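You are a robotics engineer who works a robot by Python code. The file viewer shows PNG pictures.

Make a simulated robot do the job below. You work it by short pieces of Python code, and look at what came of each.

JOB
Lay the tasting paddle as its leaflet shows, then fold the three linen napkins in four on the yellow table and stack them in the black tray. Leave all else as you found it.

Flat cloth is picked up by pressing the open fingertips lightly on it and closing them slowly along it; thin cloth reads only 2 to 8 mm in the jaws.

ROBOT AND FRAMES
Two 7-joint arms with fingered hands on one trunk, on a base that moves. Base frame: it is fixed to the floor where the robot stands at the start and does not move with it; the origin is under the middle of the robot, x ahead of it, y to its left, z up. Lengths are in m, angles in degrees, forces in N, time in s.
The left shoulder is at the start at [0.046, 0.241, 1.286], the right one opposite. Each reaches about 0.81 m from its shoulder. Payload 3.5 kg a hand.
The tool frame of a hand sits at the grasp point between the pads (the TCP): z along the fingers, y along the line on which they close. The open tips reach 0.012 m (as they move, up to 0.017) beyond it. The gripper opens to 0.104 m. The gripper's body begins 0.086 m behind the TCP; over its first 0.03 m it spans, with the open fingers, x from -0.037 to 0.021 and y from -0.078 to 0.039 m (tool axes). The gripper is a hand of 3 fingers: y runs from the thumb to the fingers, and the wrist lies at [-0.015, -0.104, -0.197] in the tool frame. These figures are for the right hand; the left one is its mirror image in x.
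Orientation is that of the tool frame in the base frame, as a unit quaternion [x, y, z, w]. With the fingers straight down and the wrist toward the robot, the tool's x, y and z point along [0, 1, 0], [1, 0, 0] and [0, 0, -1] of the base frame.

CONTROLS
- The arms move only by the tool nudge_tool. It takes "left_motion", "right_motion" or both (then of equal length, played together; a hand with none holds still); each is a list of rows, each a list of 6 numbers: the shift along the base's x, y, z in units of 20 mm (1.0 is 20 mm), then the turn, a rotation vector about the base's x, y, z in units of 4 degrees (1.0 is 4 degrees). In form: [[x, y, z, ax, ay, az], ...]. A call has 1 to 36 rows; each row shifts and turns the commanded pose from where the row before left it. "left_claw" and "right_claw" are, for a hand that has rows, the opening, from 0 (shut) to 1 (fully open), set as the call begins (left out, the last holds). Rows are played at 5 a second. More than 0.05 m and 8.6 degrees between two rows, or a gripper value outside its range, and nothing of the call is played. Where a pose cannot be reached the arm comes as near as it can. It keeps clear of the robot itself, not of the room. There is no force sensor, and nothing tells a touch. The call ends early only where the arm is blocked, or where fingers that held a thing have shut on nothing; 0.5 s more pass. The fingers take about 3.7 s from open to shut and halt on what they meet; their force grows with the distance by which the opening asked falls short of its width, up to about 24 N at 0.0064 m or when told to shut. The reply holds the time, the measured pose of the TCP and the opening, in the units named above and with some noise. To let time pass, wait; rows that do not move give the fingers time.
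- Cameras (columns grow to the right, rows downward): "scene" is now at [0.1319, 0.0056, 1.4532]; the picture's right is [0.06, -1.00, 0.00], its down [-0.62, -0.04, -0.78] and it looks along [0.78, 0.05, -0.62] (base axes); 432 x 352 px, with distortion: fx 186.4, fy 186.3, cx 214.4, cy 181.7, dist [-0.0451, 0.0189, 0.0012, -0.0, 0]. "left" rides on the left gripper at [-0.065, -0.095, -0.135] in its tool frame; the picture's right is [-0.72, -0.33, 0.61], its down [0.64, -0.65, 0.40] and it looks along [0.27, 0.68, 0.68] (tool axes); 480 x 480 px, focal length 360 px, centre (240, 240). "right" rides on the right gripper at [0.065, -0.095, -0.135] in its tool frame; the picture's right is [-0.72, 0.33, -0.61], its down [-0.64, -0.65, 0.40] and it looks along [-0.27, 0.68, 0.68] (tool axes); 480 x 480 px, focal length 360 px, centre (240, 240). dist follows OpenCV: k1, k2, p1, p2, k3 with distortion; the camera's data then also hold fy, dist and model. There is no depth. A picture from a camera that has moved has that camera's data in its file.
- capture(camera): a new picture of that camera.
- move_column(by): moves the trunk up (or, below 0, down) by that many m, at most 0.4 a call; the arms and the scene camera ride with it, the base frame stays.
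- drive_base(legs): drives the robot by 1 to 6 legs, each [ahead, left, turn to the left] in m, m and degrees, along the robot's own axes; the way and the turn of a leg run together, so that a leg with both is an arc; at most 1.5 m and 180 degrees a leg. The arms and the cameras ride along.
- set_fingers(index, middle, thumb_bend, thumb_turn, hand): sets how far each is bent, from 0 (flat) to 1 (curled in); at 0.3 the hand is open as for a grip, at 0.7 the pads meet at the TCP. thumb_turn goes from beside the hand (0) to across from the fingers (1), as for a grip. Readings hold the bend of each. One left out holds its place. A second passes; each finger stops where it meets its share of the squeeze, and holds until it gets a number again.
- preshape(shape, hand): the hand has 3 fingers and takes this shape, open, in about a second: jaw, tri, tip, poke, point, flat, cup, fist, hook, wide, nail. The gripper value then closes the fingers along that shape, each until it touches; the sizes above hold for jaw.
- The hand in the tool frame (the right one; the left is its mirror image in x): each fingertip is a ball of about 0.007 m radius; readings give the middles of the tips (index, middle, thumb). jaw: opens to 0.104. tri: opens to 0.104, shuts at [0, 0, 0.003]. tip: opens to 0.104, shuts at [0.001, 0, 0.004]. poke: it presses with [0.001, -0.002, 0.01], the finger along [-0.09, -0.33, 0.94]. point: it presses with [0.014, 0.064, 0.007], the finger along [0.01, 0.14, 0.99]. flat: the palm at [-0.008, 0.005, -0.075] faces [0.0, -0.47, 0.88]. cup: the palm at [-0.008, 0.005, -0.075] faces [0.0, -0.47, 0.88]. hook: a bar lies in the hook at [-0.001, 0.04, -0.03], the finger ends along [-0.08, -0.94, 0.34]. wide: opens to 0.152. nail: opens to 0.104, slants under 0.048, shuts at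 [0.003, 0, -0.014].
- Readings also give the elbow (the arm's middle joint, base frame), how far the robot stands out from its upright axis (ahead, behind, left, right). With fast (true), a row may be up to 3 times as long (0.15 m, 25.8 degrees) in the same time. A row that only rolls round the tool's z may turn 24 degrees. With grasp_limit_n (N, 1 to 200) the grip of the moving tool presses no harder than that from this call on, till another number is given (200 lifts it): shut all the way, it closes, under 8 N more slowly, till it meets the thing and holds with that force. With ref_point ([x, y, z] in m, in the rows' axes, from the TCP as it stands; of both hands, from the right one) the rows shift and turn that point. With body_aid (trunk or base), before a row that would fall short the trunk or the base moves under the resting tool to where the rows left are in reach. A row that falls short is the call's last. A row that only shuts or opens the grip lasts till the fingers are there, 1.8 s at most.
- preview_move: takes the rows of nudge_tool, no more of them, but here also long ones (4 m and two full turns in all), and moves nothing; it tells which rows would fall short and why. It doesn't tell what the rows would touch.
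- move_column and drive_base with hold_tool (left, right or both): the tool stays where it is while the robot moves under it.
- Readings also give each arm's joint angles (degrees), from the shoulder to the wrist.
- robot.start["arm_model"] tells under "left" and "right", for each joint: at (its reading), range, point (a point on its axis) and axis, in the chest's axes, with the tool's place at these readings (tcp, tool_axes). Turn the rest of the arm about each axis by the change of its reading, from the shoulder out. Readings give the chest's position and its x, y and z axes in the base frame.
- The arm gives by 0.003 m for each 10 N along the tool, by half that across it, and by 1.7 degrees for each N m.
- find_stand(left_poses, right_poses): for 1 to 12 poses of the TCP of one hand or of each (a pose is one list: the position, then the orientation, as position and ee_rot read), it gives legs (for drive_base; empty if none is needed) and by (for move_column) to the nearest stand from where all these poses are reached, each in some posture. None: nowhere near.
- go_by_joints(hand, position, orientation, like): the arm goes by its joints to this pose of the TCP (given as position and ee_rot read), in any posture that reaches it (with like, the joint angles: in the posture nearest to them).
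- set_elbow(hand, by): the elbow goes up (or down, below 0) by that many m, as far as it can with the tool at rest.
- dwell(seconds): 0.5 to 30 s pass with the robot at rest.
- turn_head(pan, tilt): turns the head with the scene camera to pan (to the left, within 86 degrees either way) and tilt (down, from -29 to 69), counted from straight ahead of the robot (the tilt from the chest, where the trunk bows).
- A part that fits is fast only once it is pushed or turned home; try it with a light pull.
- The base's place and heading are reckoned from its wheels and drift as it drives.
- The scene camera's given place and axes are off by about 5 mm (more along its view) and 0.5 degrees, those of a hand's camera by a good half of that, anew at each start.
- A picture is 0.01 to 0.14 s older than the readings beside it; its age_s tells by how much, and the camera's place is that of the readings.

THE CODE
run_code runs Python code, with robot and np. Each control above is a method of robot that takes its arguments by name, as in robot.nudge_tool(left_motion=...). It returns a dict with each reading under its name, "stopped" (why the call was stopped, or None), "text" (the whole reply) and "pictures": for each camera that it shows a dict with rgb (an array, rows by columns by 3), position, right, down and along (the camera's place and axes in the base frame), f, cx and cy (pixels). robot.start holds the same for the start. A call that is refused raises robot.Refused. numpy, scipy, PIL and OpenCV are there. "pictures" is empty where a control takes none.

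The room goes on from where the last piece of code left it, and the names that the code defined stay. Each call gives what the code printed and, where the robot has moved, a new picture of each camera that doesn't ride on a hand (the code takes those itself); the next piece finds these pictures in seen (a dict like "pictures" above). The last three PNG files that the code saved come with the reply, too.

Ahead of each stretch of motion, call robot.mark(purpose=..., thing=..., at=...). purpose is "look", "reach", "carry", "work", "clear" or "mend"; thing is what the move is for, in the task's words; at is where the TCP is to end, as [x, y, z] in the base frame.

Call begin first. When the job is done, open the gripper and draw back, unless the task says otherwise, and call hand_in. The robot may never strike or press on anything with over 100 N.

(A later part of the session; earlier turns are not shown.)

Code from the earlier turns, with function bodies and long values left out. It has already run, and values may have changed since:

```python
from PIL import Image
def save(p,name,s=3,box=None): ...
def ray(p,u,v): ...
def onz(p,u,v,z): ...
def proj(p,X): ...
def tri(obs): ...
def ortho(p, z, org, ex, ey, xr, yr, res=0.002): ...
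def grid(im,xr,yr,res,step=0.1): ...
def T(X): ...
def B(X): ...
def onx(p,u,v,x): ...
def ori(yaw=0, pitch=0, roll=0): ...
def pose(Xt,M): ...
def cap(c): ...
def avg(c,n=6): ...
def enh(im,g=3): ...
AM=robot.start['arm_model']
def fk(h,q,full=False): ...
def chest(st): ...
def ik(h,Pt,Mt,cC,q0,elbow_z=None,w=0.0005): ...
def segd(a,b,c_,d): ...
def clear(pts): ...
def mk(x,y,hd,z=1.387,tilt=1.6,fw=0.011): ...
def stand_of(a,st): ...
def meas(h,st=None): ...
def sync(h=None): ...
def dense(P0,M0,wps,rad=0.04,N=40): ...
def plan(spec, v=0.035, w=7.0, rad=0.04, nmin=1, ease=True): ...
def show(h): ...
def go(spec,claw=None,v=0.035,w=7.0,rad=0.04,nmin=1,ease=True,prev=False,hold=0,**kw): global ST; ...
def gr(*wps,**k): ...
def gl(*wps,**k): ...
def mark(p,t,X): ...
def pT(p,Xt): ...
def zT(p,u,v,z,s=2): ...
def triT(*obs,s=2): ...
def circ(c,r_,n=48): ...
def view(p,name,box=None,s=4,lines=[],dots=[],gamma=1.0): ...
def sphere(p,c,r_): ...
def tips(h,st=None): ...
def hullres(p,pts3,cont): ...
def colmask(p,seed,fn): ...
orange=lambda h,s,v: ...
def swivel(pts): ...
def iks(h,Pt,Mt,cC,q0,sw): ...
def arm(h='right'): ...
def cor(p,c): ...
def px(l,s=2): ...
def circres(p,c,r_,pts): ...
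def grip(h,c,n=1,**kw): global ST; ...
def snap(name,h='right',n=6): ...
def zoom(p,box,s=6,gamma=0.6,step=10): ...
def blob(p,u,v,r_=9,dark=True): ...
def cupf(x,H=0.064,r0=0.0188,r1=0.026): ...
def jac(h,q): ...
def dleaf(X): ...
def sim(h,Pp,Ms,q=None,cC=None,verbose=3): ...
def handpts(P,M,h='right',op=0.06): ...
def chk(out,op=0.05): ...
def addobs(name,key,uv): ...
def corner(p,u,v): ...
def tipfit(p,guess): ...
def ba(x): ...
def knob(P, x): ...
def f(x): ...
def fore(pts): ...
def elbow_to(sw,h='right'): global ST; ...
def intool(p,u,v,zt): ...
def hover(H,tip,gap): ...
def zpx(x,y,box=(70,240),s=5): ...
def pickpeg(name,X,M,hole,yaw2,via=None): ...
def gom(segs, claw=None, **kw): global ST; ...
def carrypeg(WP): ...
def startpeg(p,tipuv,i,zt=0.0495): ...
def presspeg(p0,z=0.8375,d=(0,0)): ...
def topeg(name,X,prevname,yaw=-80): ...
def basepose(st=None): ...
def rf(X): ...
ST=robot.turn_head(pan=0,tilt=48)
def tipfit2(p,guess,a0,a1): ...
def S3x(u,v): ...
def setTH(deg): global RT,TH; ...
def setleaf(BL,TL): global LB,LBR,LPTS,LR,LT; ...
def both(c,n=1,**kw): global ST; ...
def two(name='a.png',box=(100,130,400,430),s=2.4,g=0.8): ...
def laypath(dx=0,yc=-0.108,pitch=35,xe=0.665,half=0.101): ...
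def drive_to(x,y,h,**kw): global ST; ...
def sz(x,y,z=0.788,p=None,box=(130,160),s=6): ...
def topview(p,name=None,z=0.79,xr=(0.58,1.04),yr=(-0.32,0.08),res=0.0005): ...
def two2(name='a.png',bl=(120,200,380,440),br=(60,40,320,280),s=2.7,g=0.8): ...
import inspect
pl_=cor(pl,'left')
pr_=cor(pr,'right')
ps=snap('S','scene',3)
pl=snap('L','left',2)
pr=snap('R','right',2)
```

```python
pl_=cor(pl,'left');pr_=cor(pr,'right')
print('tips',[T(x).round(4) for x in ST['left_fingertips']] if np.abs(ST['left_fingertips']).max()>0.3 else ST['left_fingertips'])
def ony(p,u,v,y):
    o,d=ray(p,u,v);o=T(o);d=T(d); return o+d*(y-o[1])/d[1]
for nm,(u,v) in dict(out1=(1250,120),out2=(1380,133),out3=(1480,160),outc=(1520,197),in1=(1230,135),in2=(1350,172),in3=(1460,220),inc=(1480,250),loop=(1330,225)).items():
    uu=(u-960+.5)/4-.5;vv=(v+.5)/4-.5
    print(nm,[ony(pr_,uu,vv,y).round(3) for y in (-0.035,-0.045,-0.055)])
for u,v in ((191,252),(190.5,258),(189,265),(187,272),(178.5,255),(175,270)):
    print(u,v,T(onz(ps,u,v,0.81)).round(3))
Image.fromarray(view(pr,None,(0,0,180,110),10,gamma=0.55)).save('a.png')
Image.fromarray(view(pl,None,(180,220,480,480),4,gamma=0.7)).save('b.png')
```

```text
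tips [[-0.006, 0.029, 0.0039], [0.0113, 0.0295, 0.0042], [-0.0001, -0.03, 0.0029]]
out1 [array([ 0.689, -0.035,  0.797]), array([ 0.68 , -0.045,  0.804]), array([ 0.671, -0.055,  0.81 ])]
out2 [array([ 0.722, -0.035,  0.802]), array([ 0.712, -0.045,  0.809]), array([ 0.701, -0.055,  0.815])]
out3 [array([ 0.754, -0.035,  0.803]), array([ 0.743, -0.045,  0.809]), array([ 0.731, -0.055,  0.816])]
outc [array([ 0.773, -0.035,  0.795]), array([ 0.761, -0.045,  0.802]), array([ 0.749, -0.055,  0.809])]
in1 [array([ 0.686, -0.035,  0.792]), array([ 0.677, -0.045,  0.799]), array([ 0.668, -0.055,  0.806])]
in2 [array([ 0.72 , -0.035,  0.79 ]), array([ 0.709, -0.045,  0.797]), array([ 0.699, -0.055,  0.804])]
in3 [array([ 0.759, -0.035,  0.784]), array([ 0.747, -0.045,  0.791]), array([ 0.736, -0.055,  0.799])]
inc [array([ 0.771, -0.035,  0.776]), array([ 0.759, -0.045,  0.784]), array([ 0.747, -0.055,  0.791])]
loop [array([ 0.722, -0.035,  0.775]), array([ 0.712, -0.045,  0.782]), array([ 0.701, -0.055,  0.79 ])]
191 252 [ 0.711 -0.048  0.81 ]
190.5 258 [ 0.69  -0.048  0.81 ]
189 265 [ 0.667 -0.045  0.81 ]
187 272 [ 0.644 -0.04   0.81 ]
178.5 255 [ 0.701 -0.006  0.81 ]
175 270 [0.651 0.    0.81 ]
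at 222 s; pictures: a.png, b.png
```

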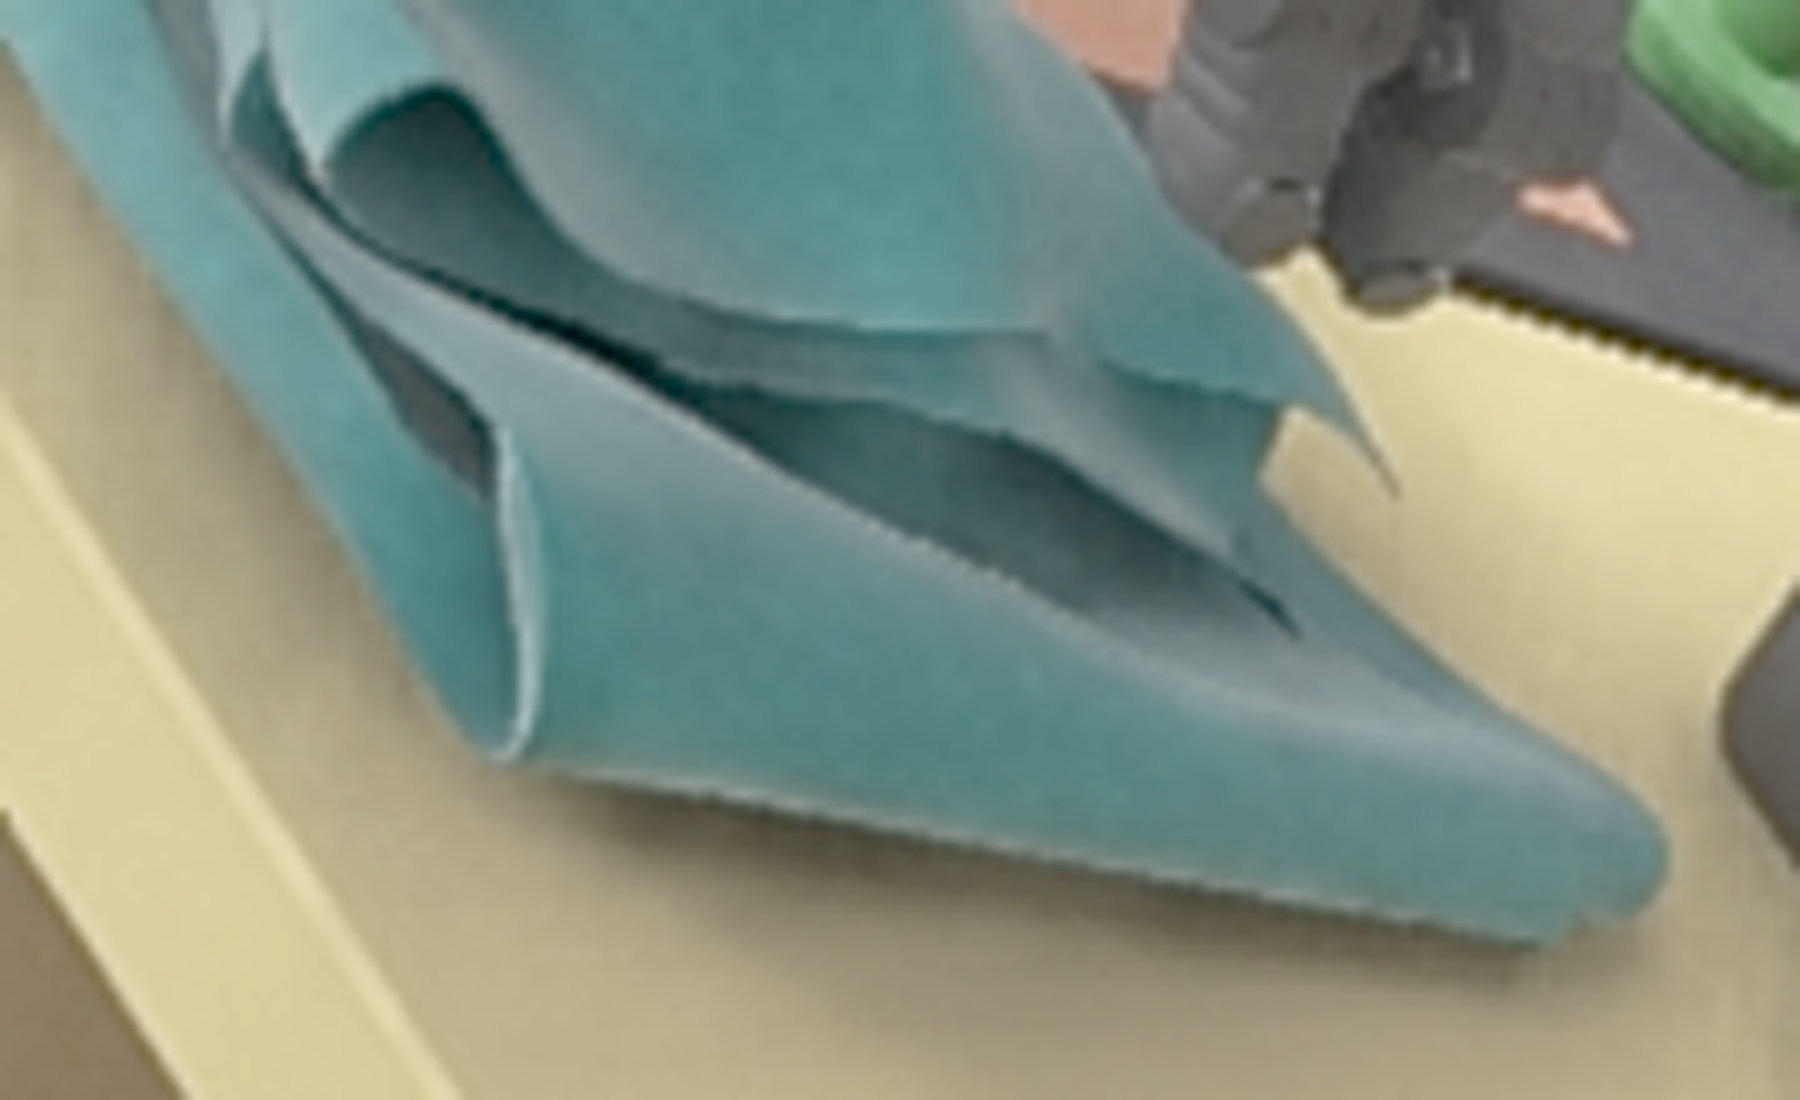

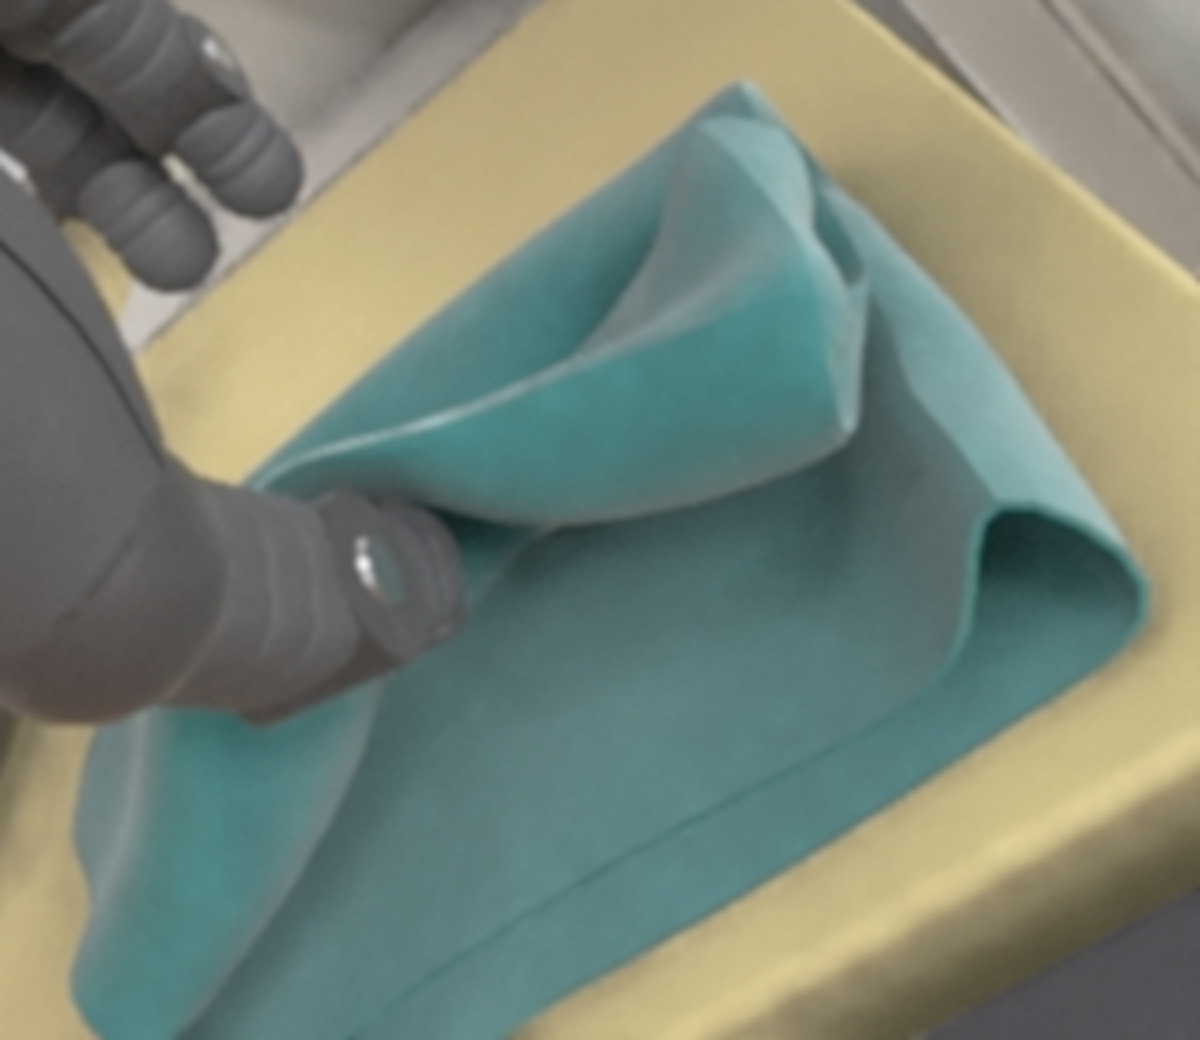

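```python
mark('mend','flap of the teal napkin',(0.708,-0.032,0.846))
o=plan({'left':[((0.706,-0.016,0.827),ori(-90,33)),((0.707,-0.018,0.850),ori(-90,10)),((0.708,-0.032,0.846),ori(-90,-25))]},v=0.012,w=7,rad=0.01)
q=sim('left',o['left'][1],o['left'][2])
o2=sim('left',[np.array([0.708,-0.04,0.805])],[ori(-90,-35)],q=q)
```

```text
0 [ 0.706 -0.037  0.824] [  29.   34.  -59.   65.  136.  -57. -116.] err 0.000 sw -72 elb [0.51 0.26 1.08] leaf: fore 0.437 hand 0.240 cam 0.400
3 [ 0.706 -0.017  0.833] [  32.   41.  -64.   76.  129.  -49. -105.] err 0.000 sw -78 elb [0.51 0.29 1.1 ] leaf: fore 0.439 hand 0.259 cam 0.412
6 [ 0.707 -0.02   0.848] [ 50.  45. -84.  93. 101. -37. -66.] err 0.000 sw -86 elb [0.56 0.3  1.15] leaf: fore 0.388 hand 0.255 cam 0.382
9 [ 0.708 -0.026  0.848] [ 62.  37. -97.  97.  74. -46. -30.] err 0.000 sw -89 elb [0.6  0.27 1.17] leaf: fore 0.320 hand 0.249 cam 0.337
12 [ 0.708 -0.032  0.846] [  66.   27. -101.   94.   66.  -59.  -17.] err 0.000 sw -88 elb [0.63 0.22 1.17] leaf: fore 0.264 hand 0.243 cam 0.298
0 [ 0.708 -0.04   0.805] [  64.   16. -105.   81.   63.  -63.  -15.] err 0.000 sw -88 elb [0.64 0.17 1.15] leaf: fore 0.213 hand 0.213 cam 0.257
at 222 s; pictures: none, as the robot has not moved
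```

```python
gl(((0.706,-0.016,0.827),ori(-90,33)),((0.707,-0.018,0.850),ori(-90,10)),((0.708,-0.036,0.843),ori(-90,-28)),v=0.012,w=7,rad=0.01)
def look3(sb=(160,225,220,285),rb=(0,0,240,240)):
    global ps,pl,pr,pl_,pr_
    ps=snap('S','scene',3); pl=snap('L','left',2); pr=snap('R','right',2)
    pl_=cor(pl,'left');pr_=cor(pr,'right')
    Image.fromarray(zoom(ps,sb,14)).save('s.png')
    Image.fromarray(np.hstack([view(pl,None,None,2,gamma=0.8),view(pr,None,rb,960/(rb[3]-rb[1]),gamma=0.8)])).save('a.png')
look3()
```

```text
left P [ 0.7079 -0.0364  0.8429] yaw/pitch/roll [-90.  -27.9   0.2] err [-0.1 -0.4 -0.1] mm 0.2 w 0.0427 elb [0.633 0.208 1.169] q [  65.   24. -100.   92.   64.  -62.  -16.] chest z 1.3101
at 225 s; pictures: scene, s.png, a.png
```

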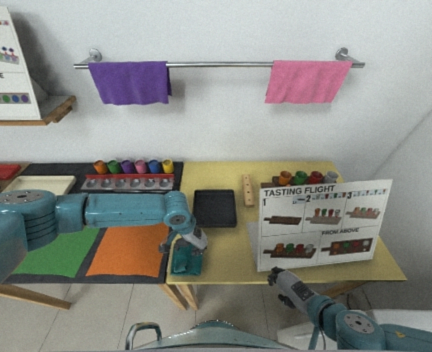

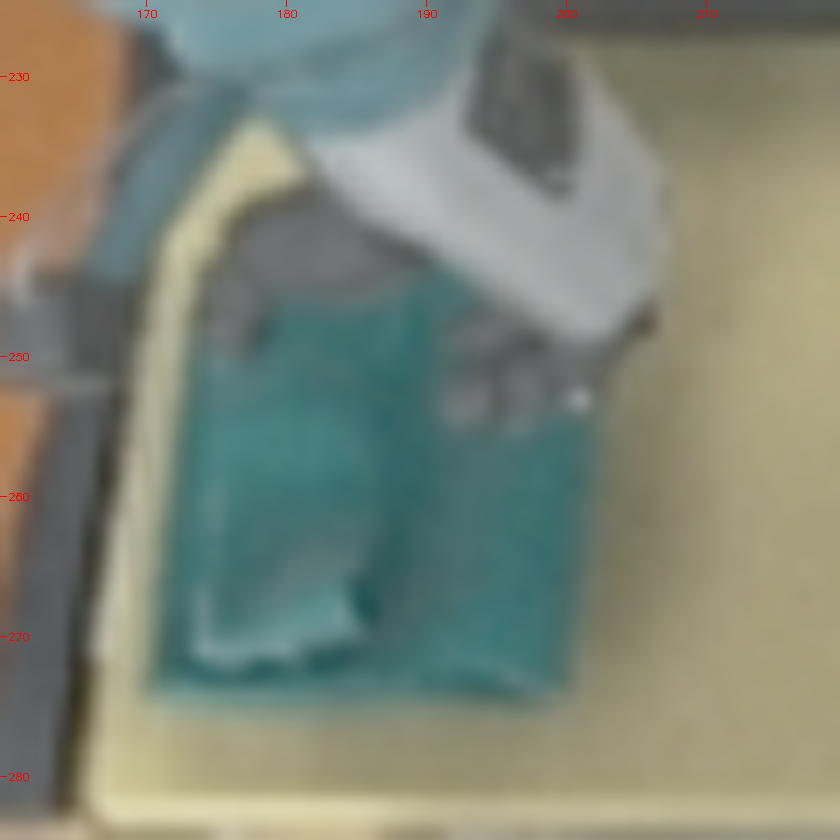

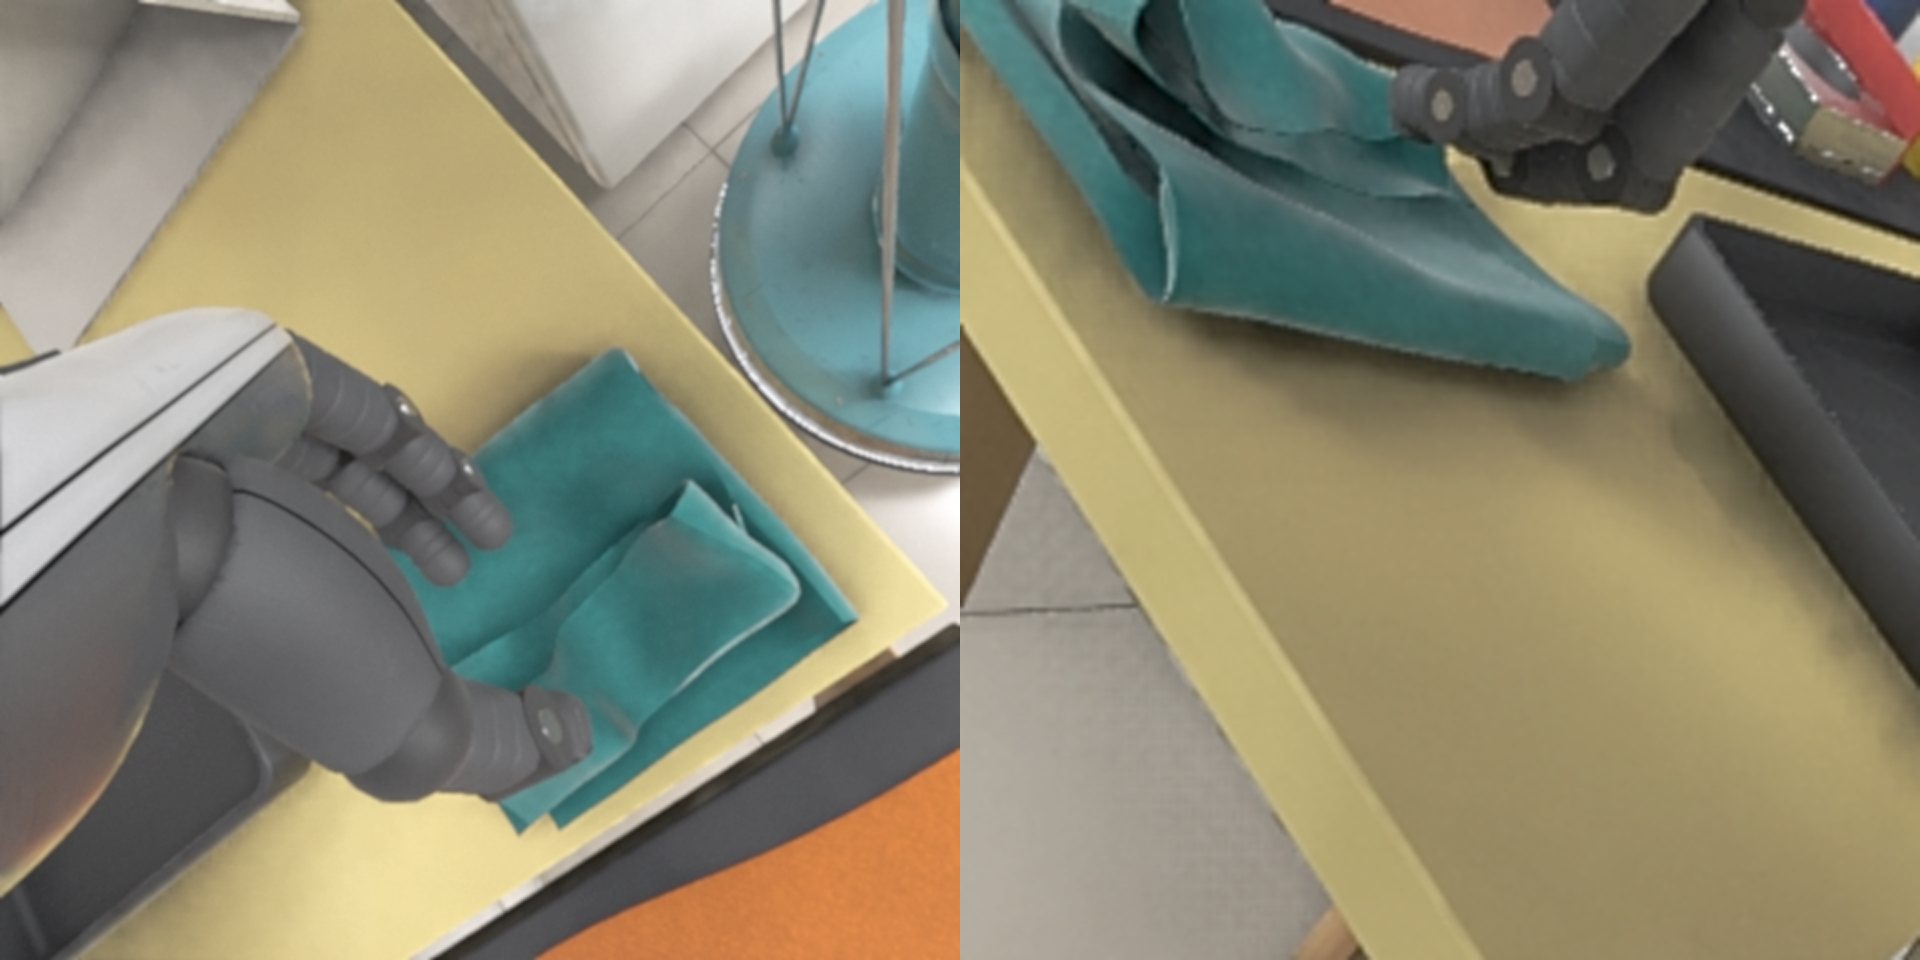

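```python
def curve3(pa,ptsa,sa,pb,ptsb,sb,zs=np.arange(0.78,0.85,0.0005)):
    Bp=(np.array(ptsb,float)+.5)/sb-.5
    Bd=np.vstack([np.linspace(Bp[i],Bp[i+1],30) for i in range(len(Bp)-1)])
    for u,v in ptsa:
        X=np.array([zT(pa,u,v,z,sa) for z in zs]);uv=np.atleast_2d(pT(pb,X))
        d=np.linalg.norm(uv[:,None]-Bd[None],axis=2).min(1);i=d.argmin();print((u,v),X[i].round(4),d[i].round(1))
inner=[(1200,115),(1230,135),(1280,160),(1330,180),(1390,197),(1450,195)];outer=[(1190,80),(1230,122),(1290,135),(1340,130),(1400,138)]
print('inner');curve3(pl_,[(455,665),(500,637),(545,615),(590,570),(630,538)],2,pr_,[(u-960,v) for u,v in inner],4)
print('outer');curve3(pl_,[(550,660),(560,625),(610,580),(650,525)],2,pr_,[(u-960,v) for u,v in outer],4)
for nm,(u,v,z) in dict(fl=(857,620,0.785),bl=(558,826,0.783),fr=(618,350,0.80),apf=(797,590,0.805),apm=(680,690,0.80),apb=(520,833,0.795),flc=(688,482,0.815)).items(): print(nm,zT(pl_,u,v,z).round(4))
Image.fromarray(view(pl,None,(200,160,450,430),4.5,gamma=0.6)).save('b.png')
Image.fromarray(view(pr,None,(0,0,180,110),9,gamma=0.55)).save('a.png')
```

```text
inner
(455, 665) [ 0.7498 -0.0401  0.795 ] 3.5
(500, 637) [ 0.7339 -0.0387  0.7895] 0.2
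(545, 615) [ 0.7182 -0.0355  0.787 ] 0.1
(590, 570) [ 0.6967 -0.0373  0.791 ] 0.2
(630, 538) [ 0.6805 -0.0369  0.7945] 0.2
outer
(550, 660) [ 0.7234 -0.0235  0.793 ] 0.1
(560, 625) [ 0.7133 -0.0297  0.7955] 0.1
(610, 580) [ 0.6933 -0.0311  0.793 ] 0.2
(650, 525) [ 0.6725 -0.0355  0.802 ] 0.2
fl [0.648  0.0171 0.785 ]
bl [0.7575 0.0176 0.783 ]
fr [ 0.6477 -0.0805  0.8   ]
apf [0.6538 0.0005 0.805 ]
apm [0.6952 0.0042 0.8   ]
apb [0.7633 0.0115 0.795 ]
flc [ 0.6562 -0.0367  0.815 ]
at 225 s; pictures: b.png, a.png
```

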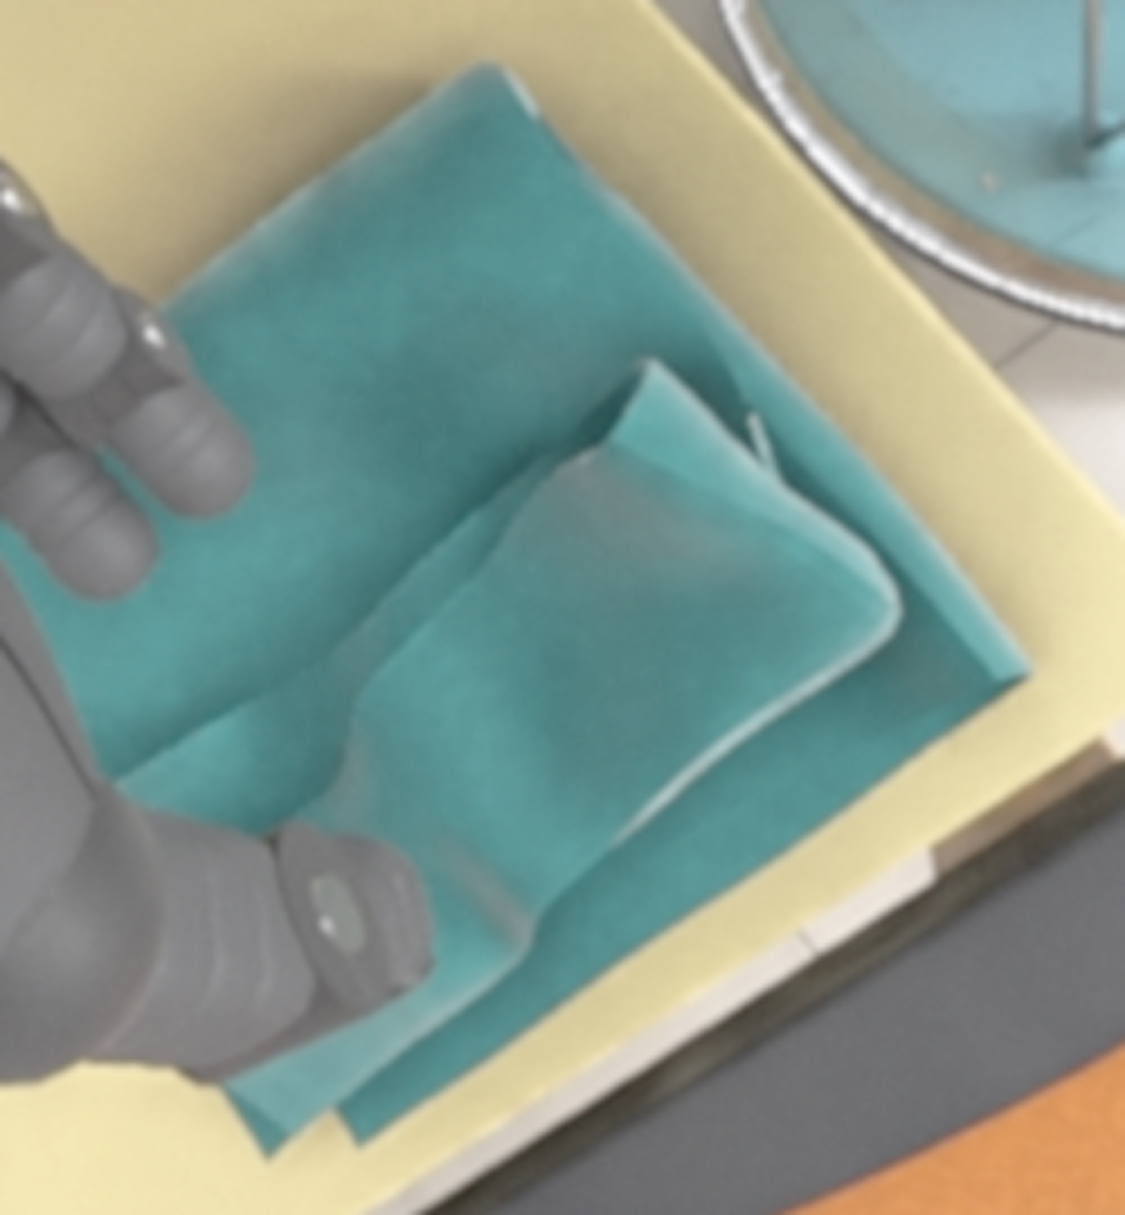

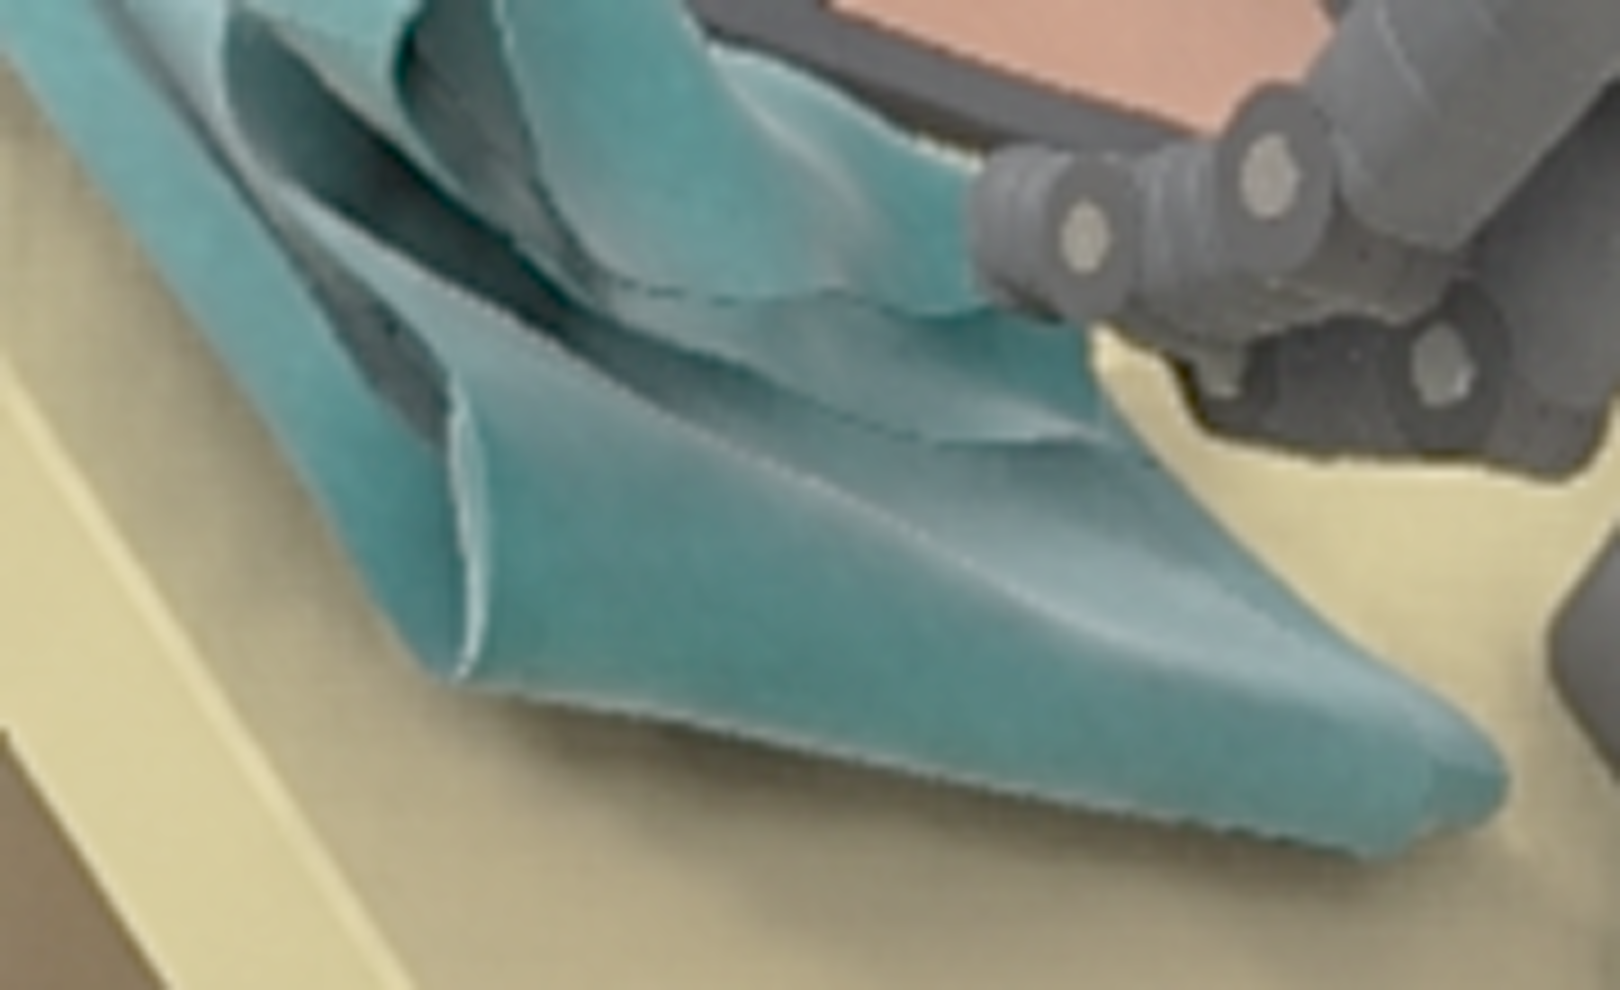

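```python
def Ft(x,y,z,p=-28,op=0.0293):
    M=ori(-90,p);return (np.array([x,y,z])-M@np.array([0,op,0.004]),M)
mark('mend','flap of the teal napkin',Ft(0.675,-0.016,0.812)[0])
gom([({'left':[Ft(0.678,-0.058,0.810),Ft(0.675,-0.054,0.7955)]},dict(v=0.012,rad=0.01)),
     ({'left':[Ft(0.675,-0.027,0.795),Ft(0.675,-0.016,0.812)]},dict(v=0.006,rad=0.006))])
look3()
```

```text
left P [0.6746 0.0072 0.8297] yaw/pitch/roll [-90.  -27.9   0.2] err [-0.4 -0.8  0.4] mm 0.2 w 0.0427 elb [0.61  0.25  1.166] q [  63.   33. -102.  101.   59.  -60.  -13.] chest z 1.3101
at 229 s; pictures: scene, s.png, a.png
```

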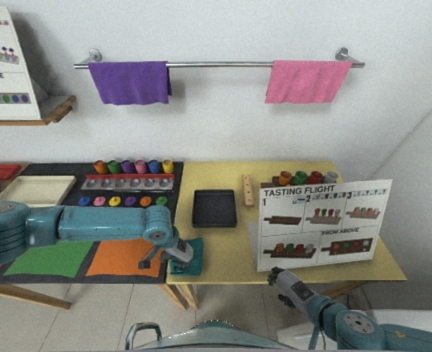

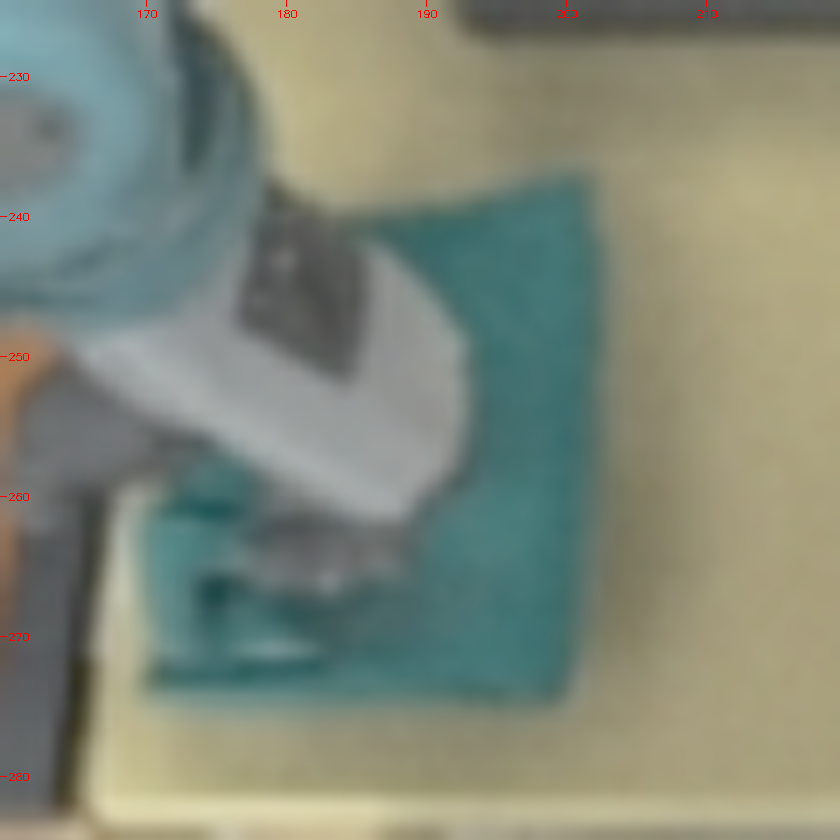

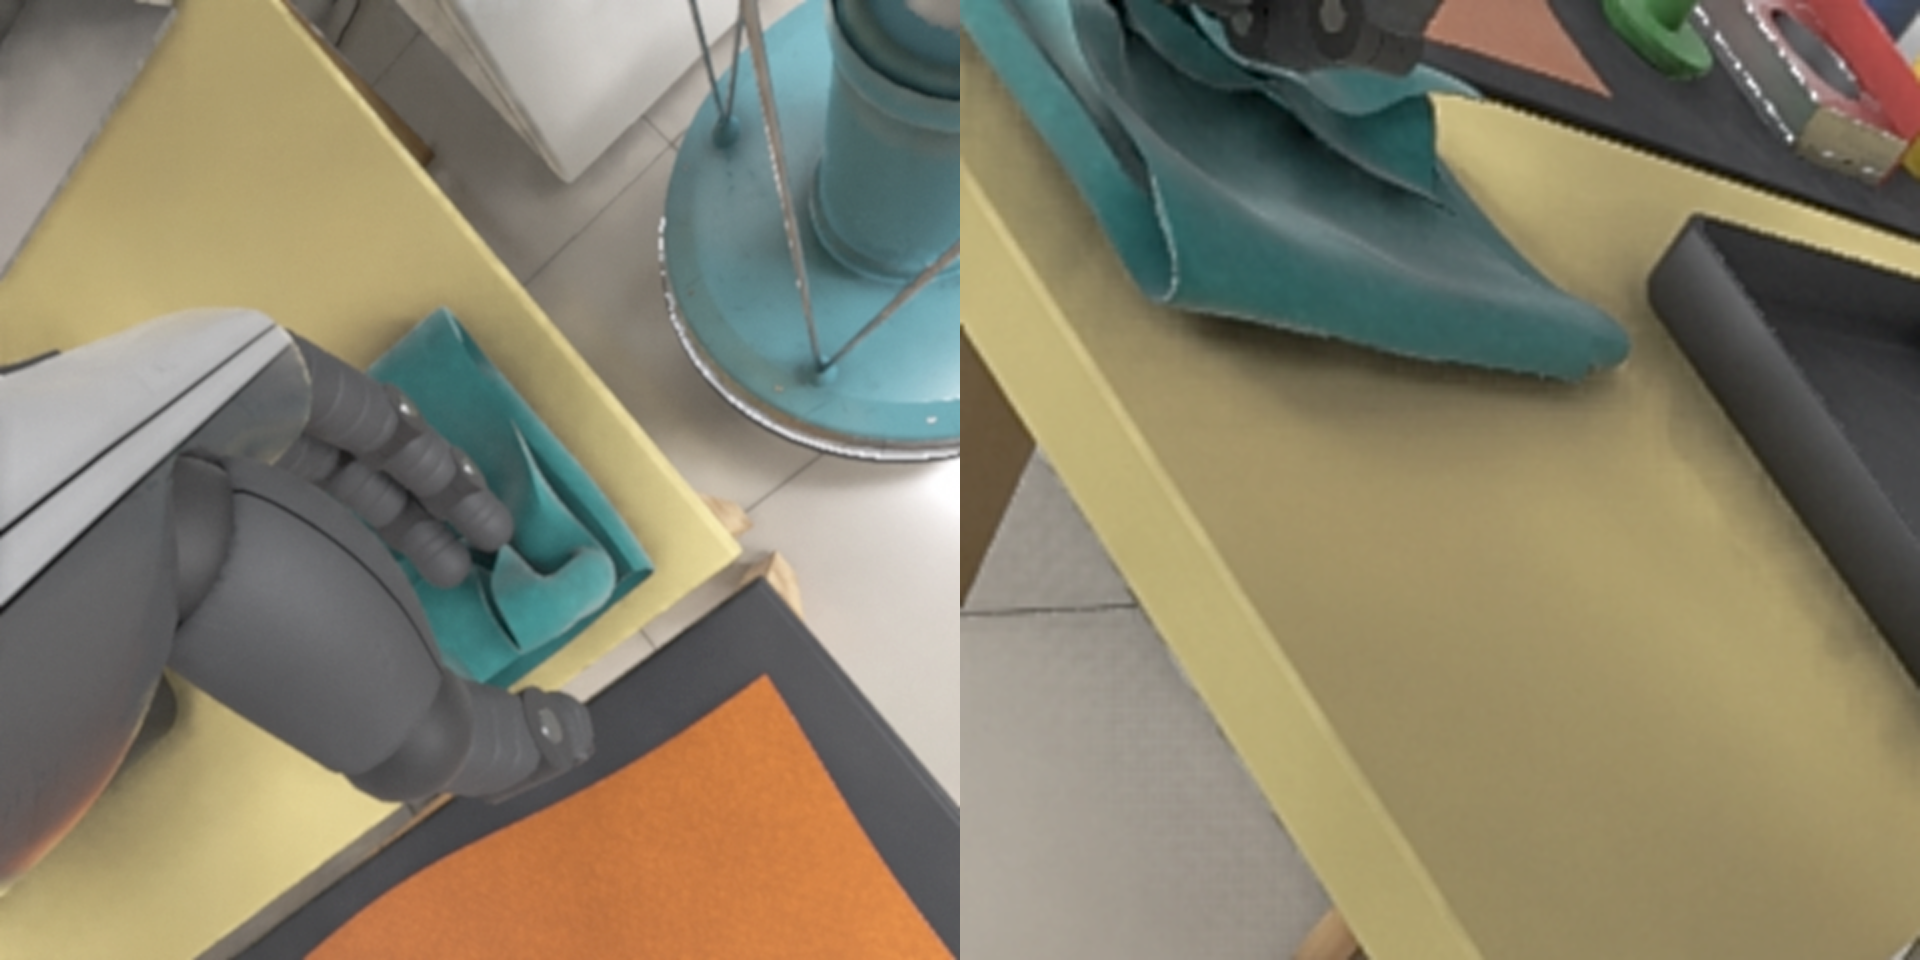

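```python
pl=snap('L','left',6);pr=snap('R','right',6);pl_=cor(pl,'left');pr_=cor(pr,'right')
Image.fromarray(view(pl,None,(170,140,350,360),5.5,gamma=0.6)).save('b.png')
Image.fromarray(view(pr,None,(0,0,180,110),9,gamma=0.5)).save('a.png')
```

```text
at 229 s; pictures: b.png, a.png
```

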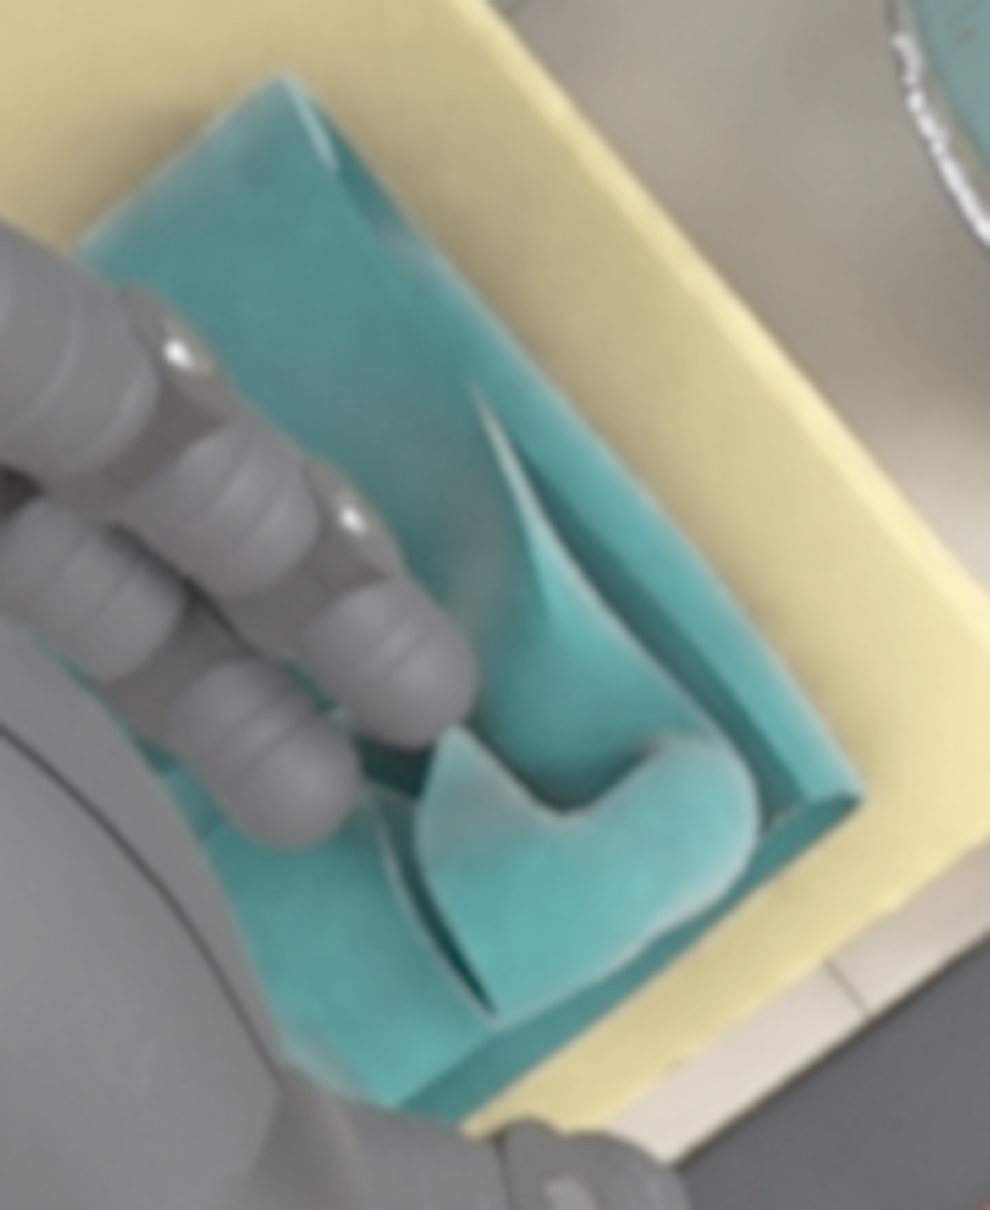

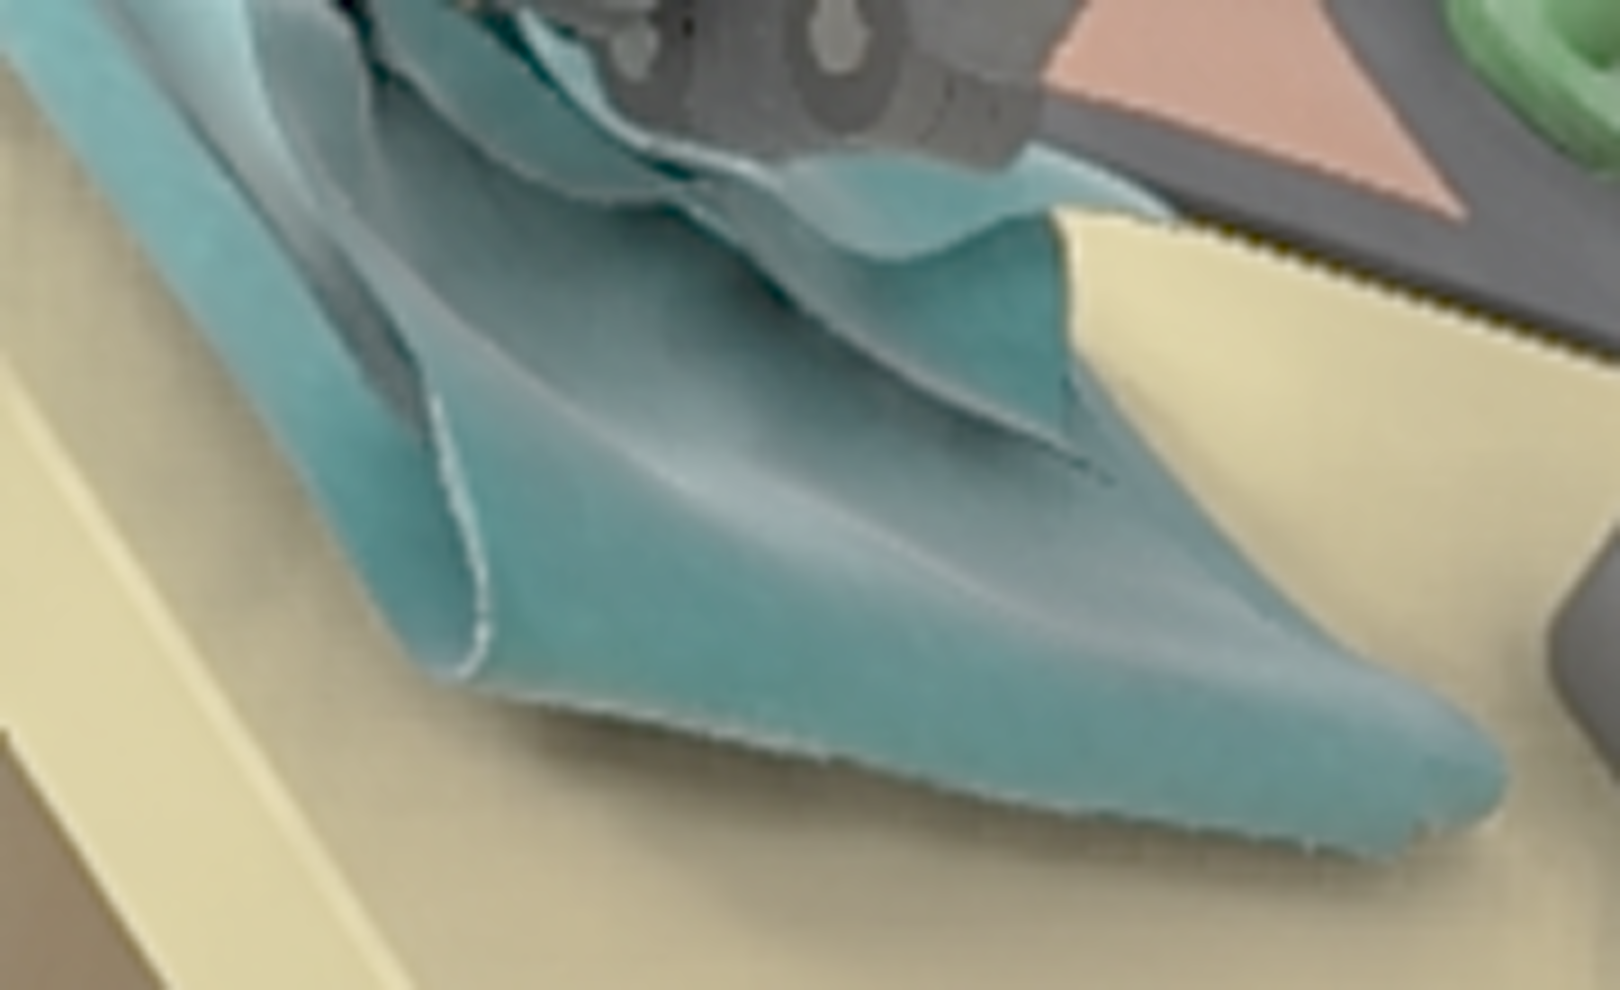

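```python
mark('mend','flap of the teal napkin',Ft(0.672,0.03,0.809)[0])
gl(Ft(0.673,0.004,0.811),Ft(0.672,0.030,0.809),v=0.006,rad=0.01)
look3()
Image.fromarray(view(pl,None,(130,100,350,360),4.5,gamma=0.6)).save('b.png')
```

```text
left P [0.6719 0.0532 0.8266] yaw/pitch/roll [-90.  -27.9   0.2] err [-0.1 -0.8  0.3] mm 0.2 w 0.0427 elb [0.595 0.284 1.178] q [  63.   40. -104.  104.   60.  -57.  -18.] chest z 1.3097
at 231 s; pictures: scene, s.png, a.png, b.png
```

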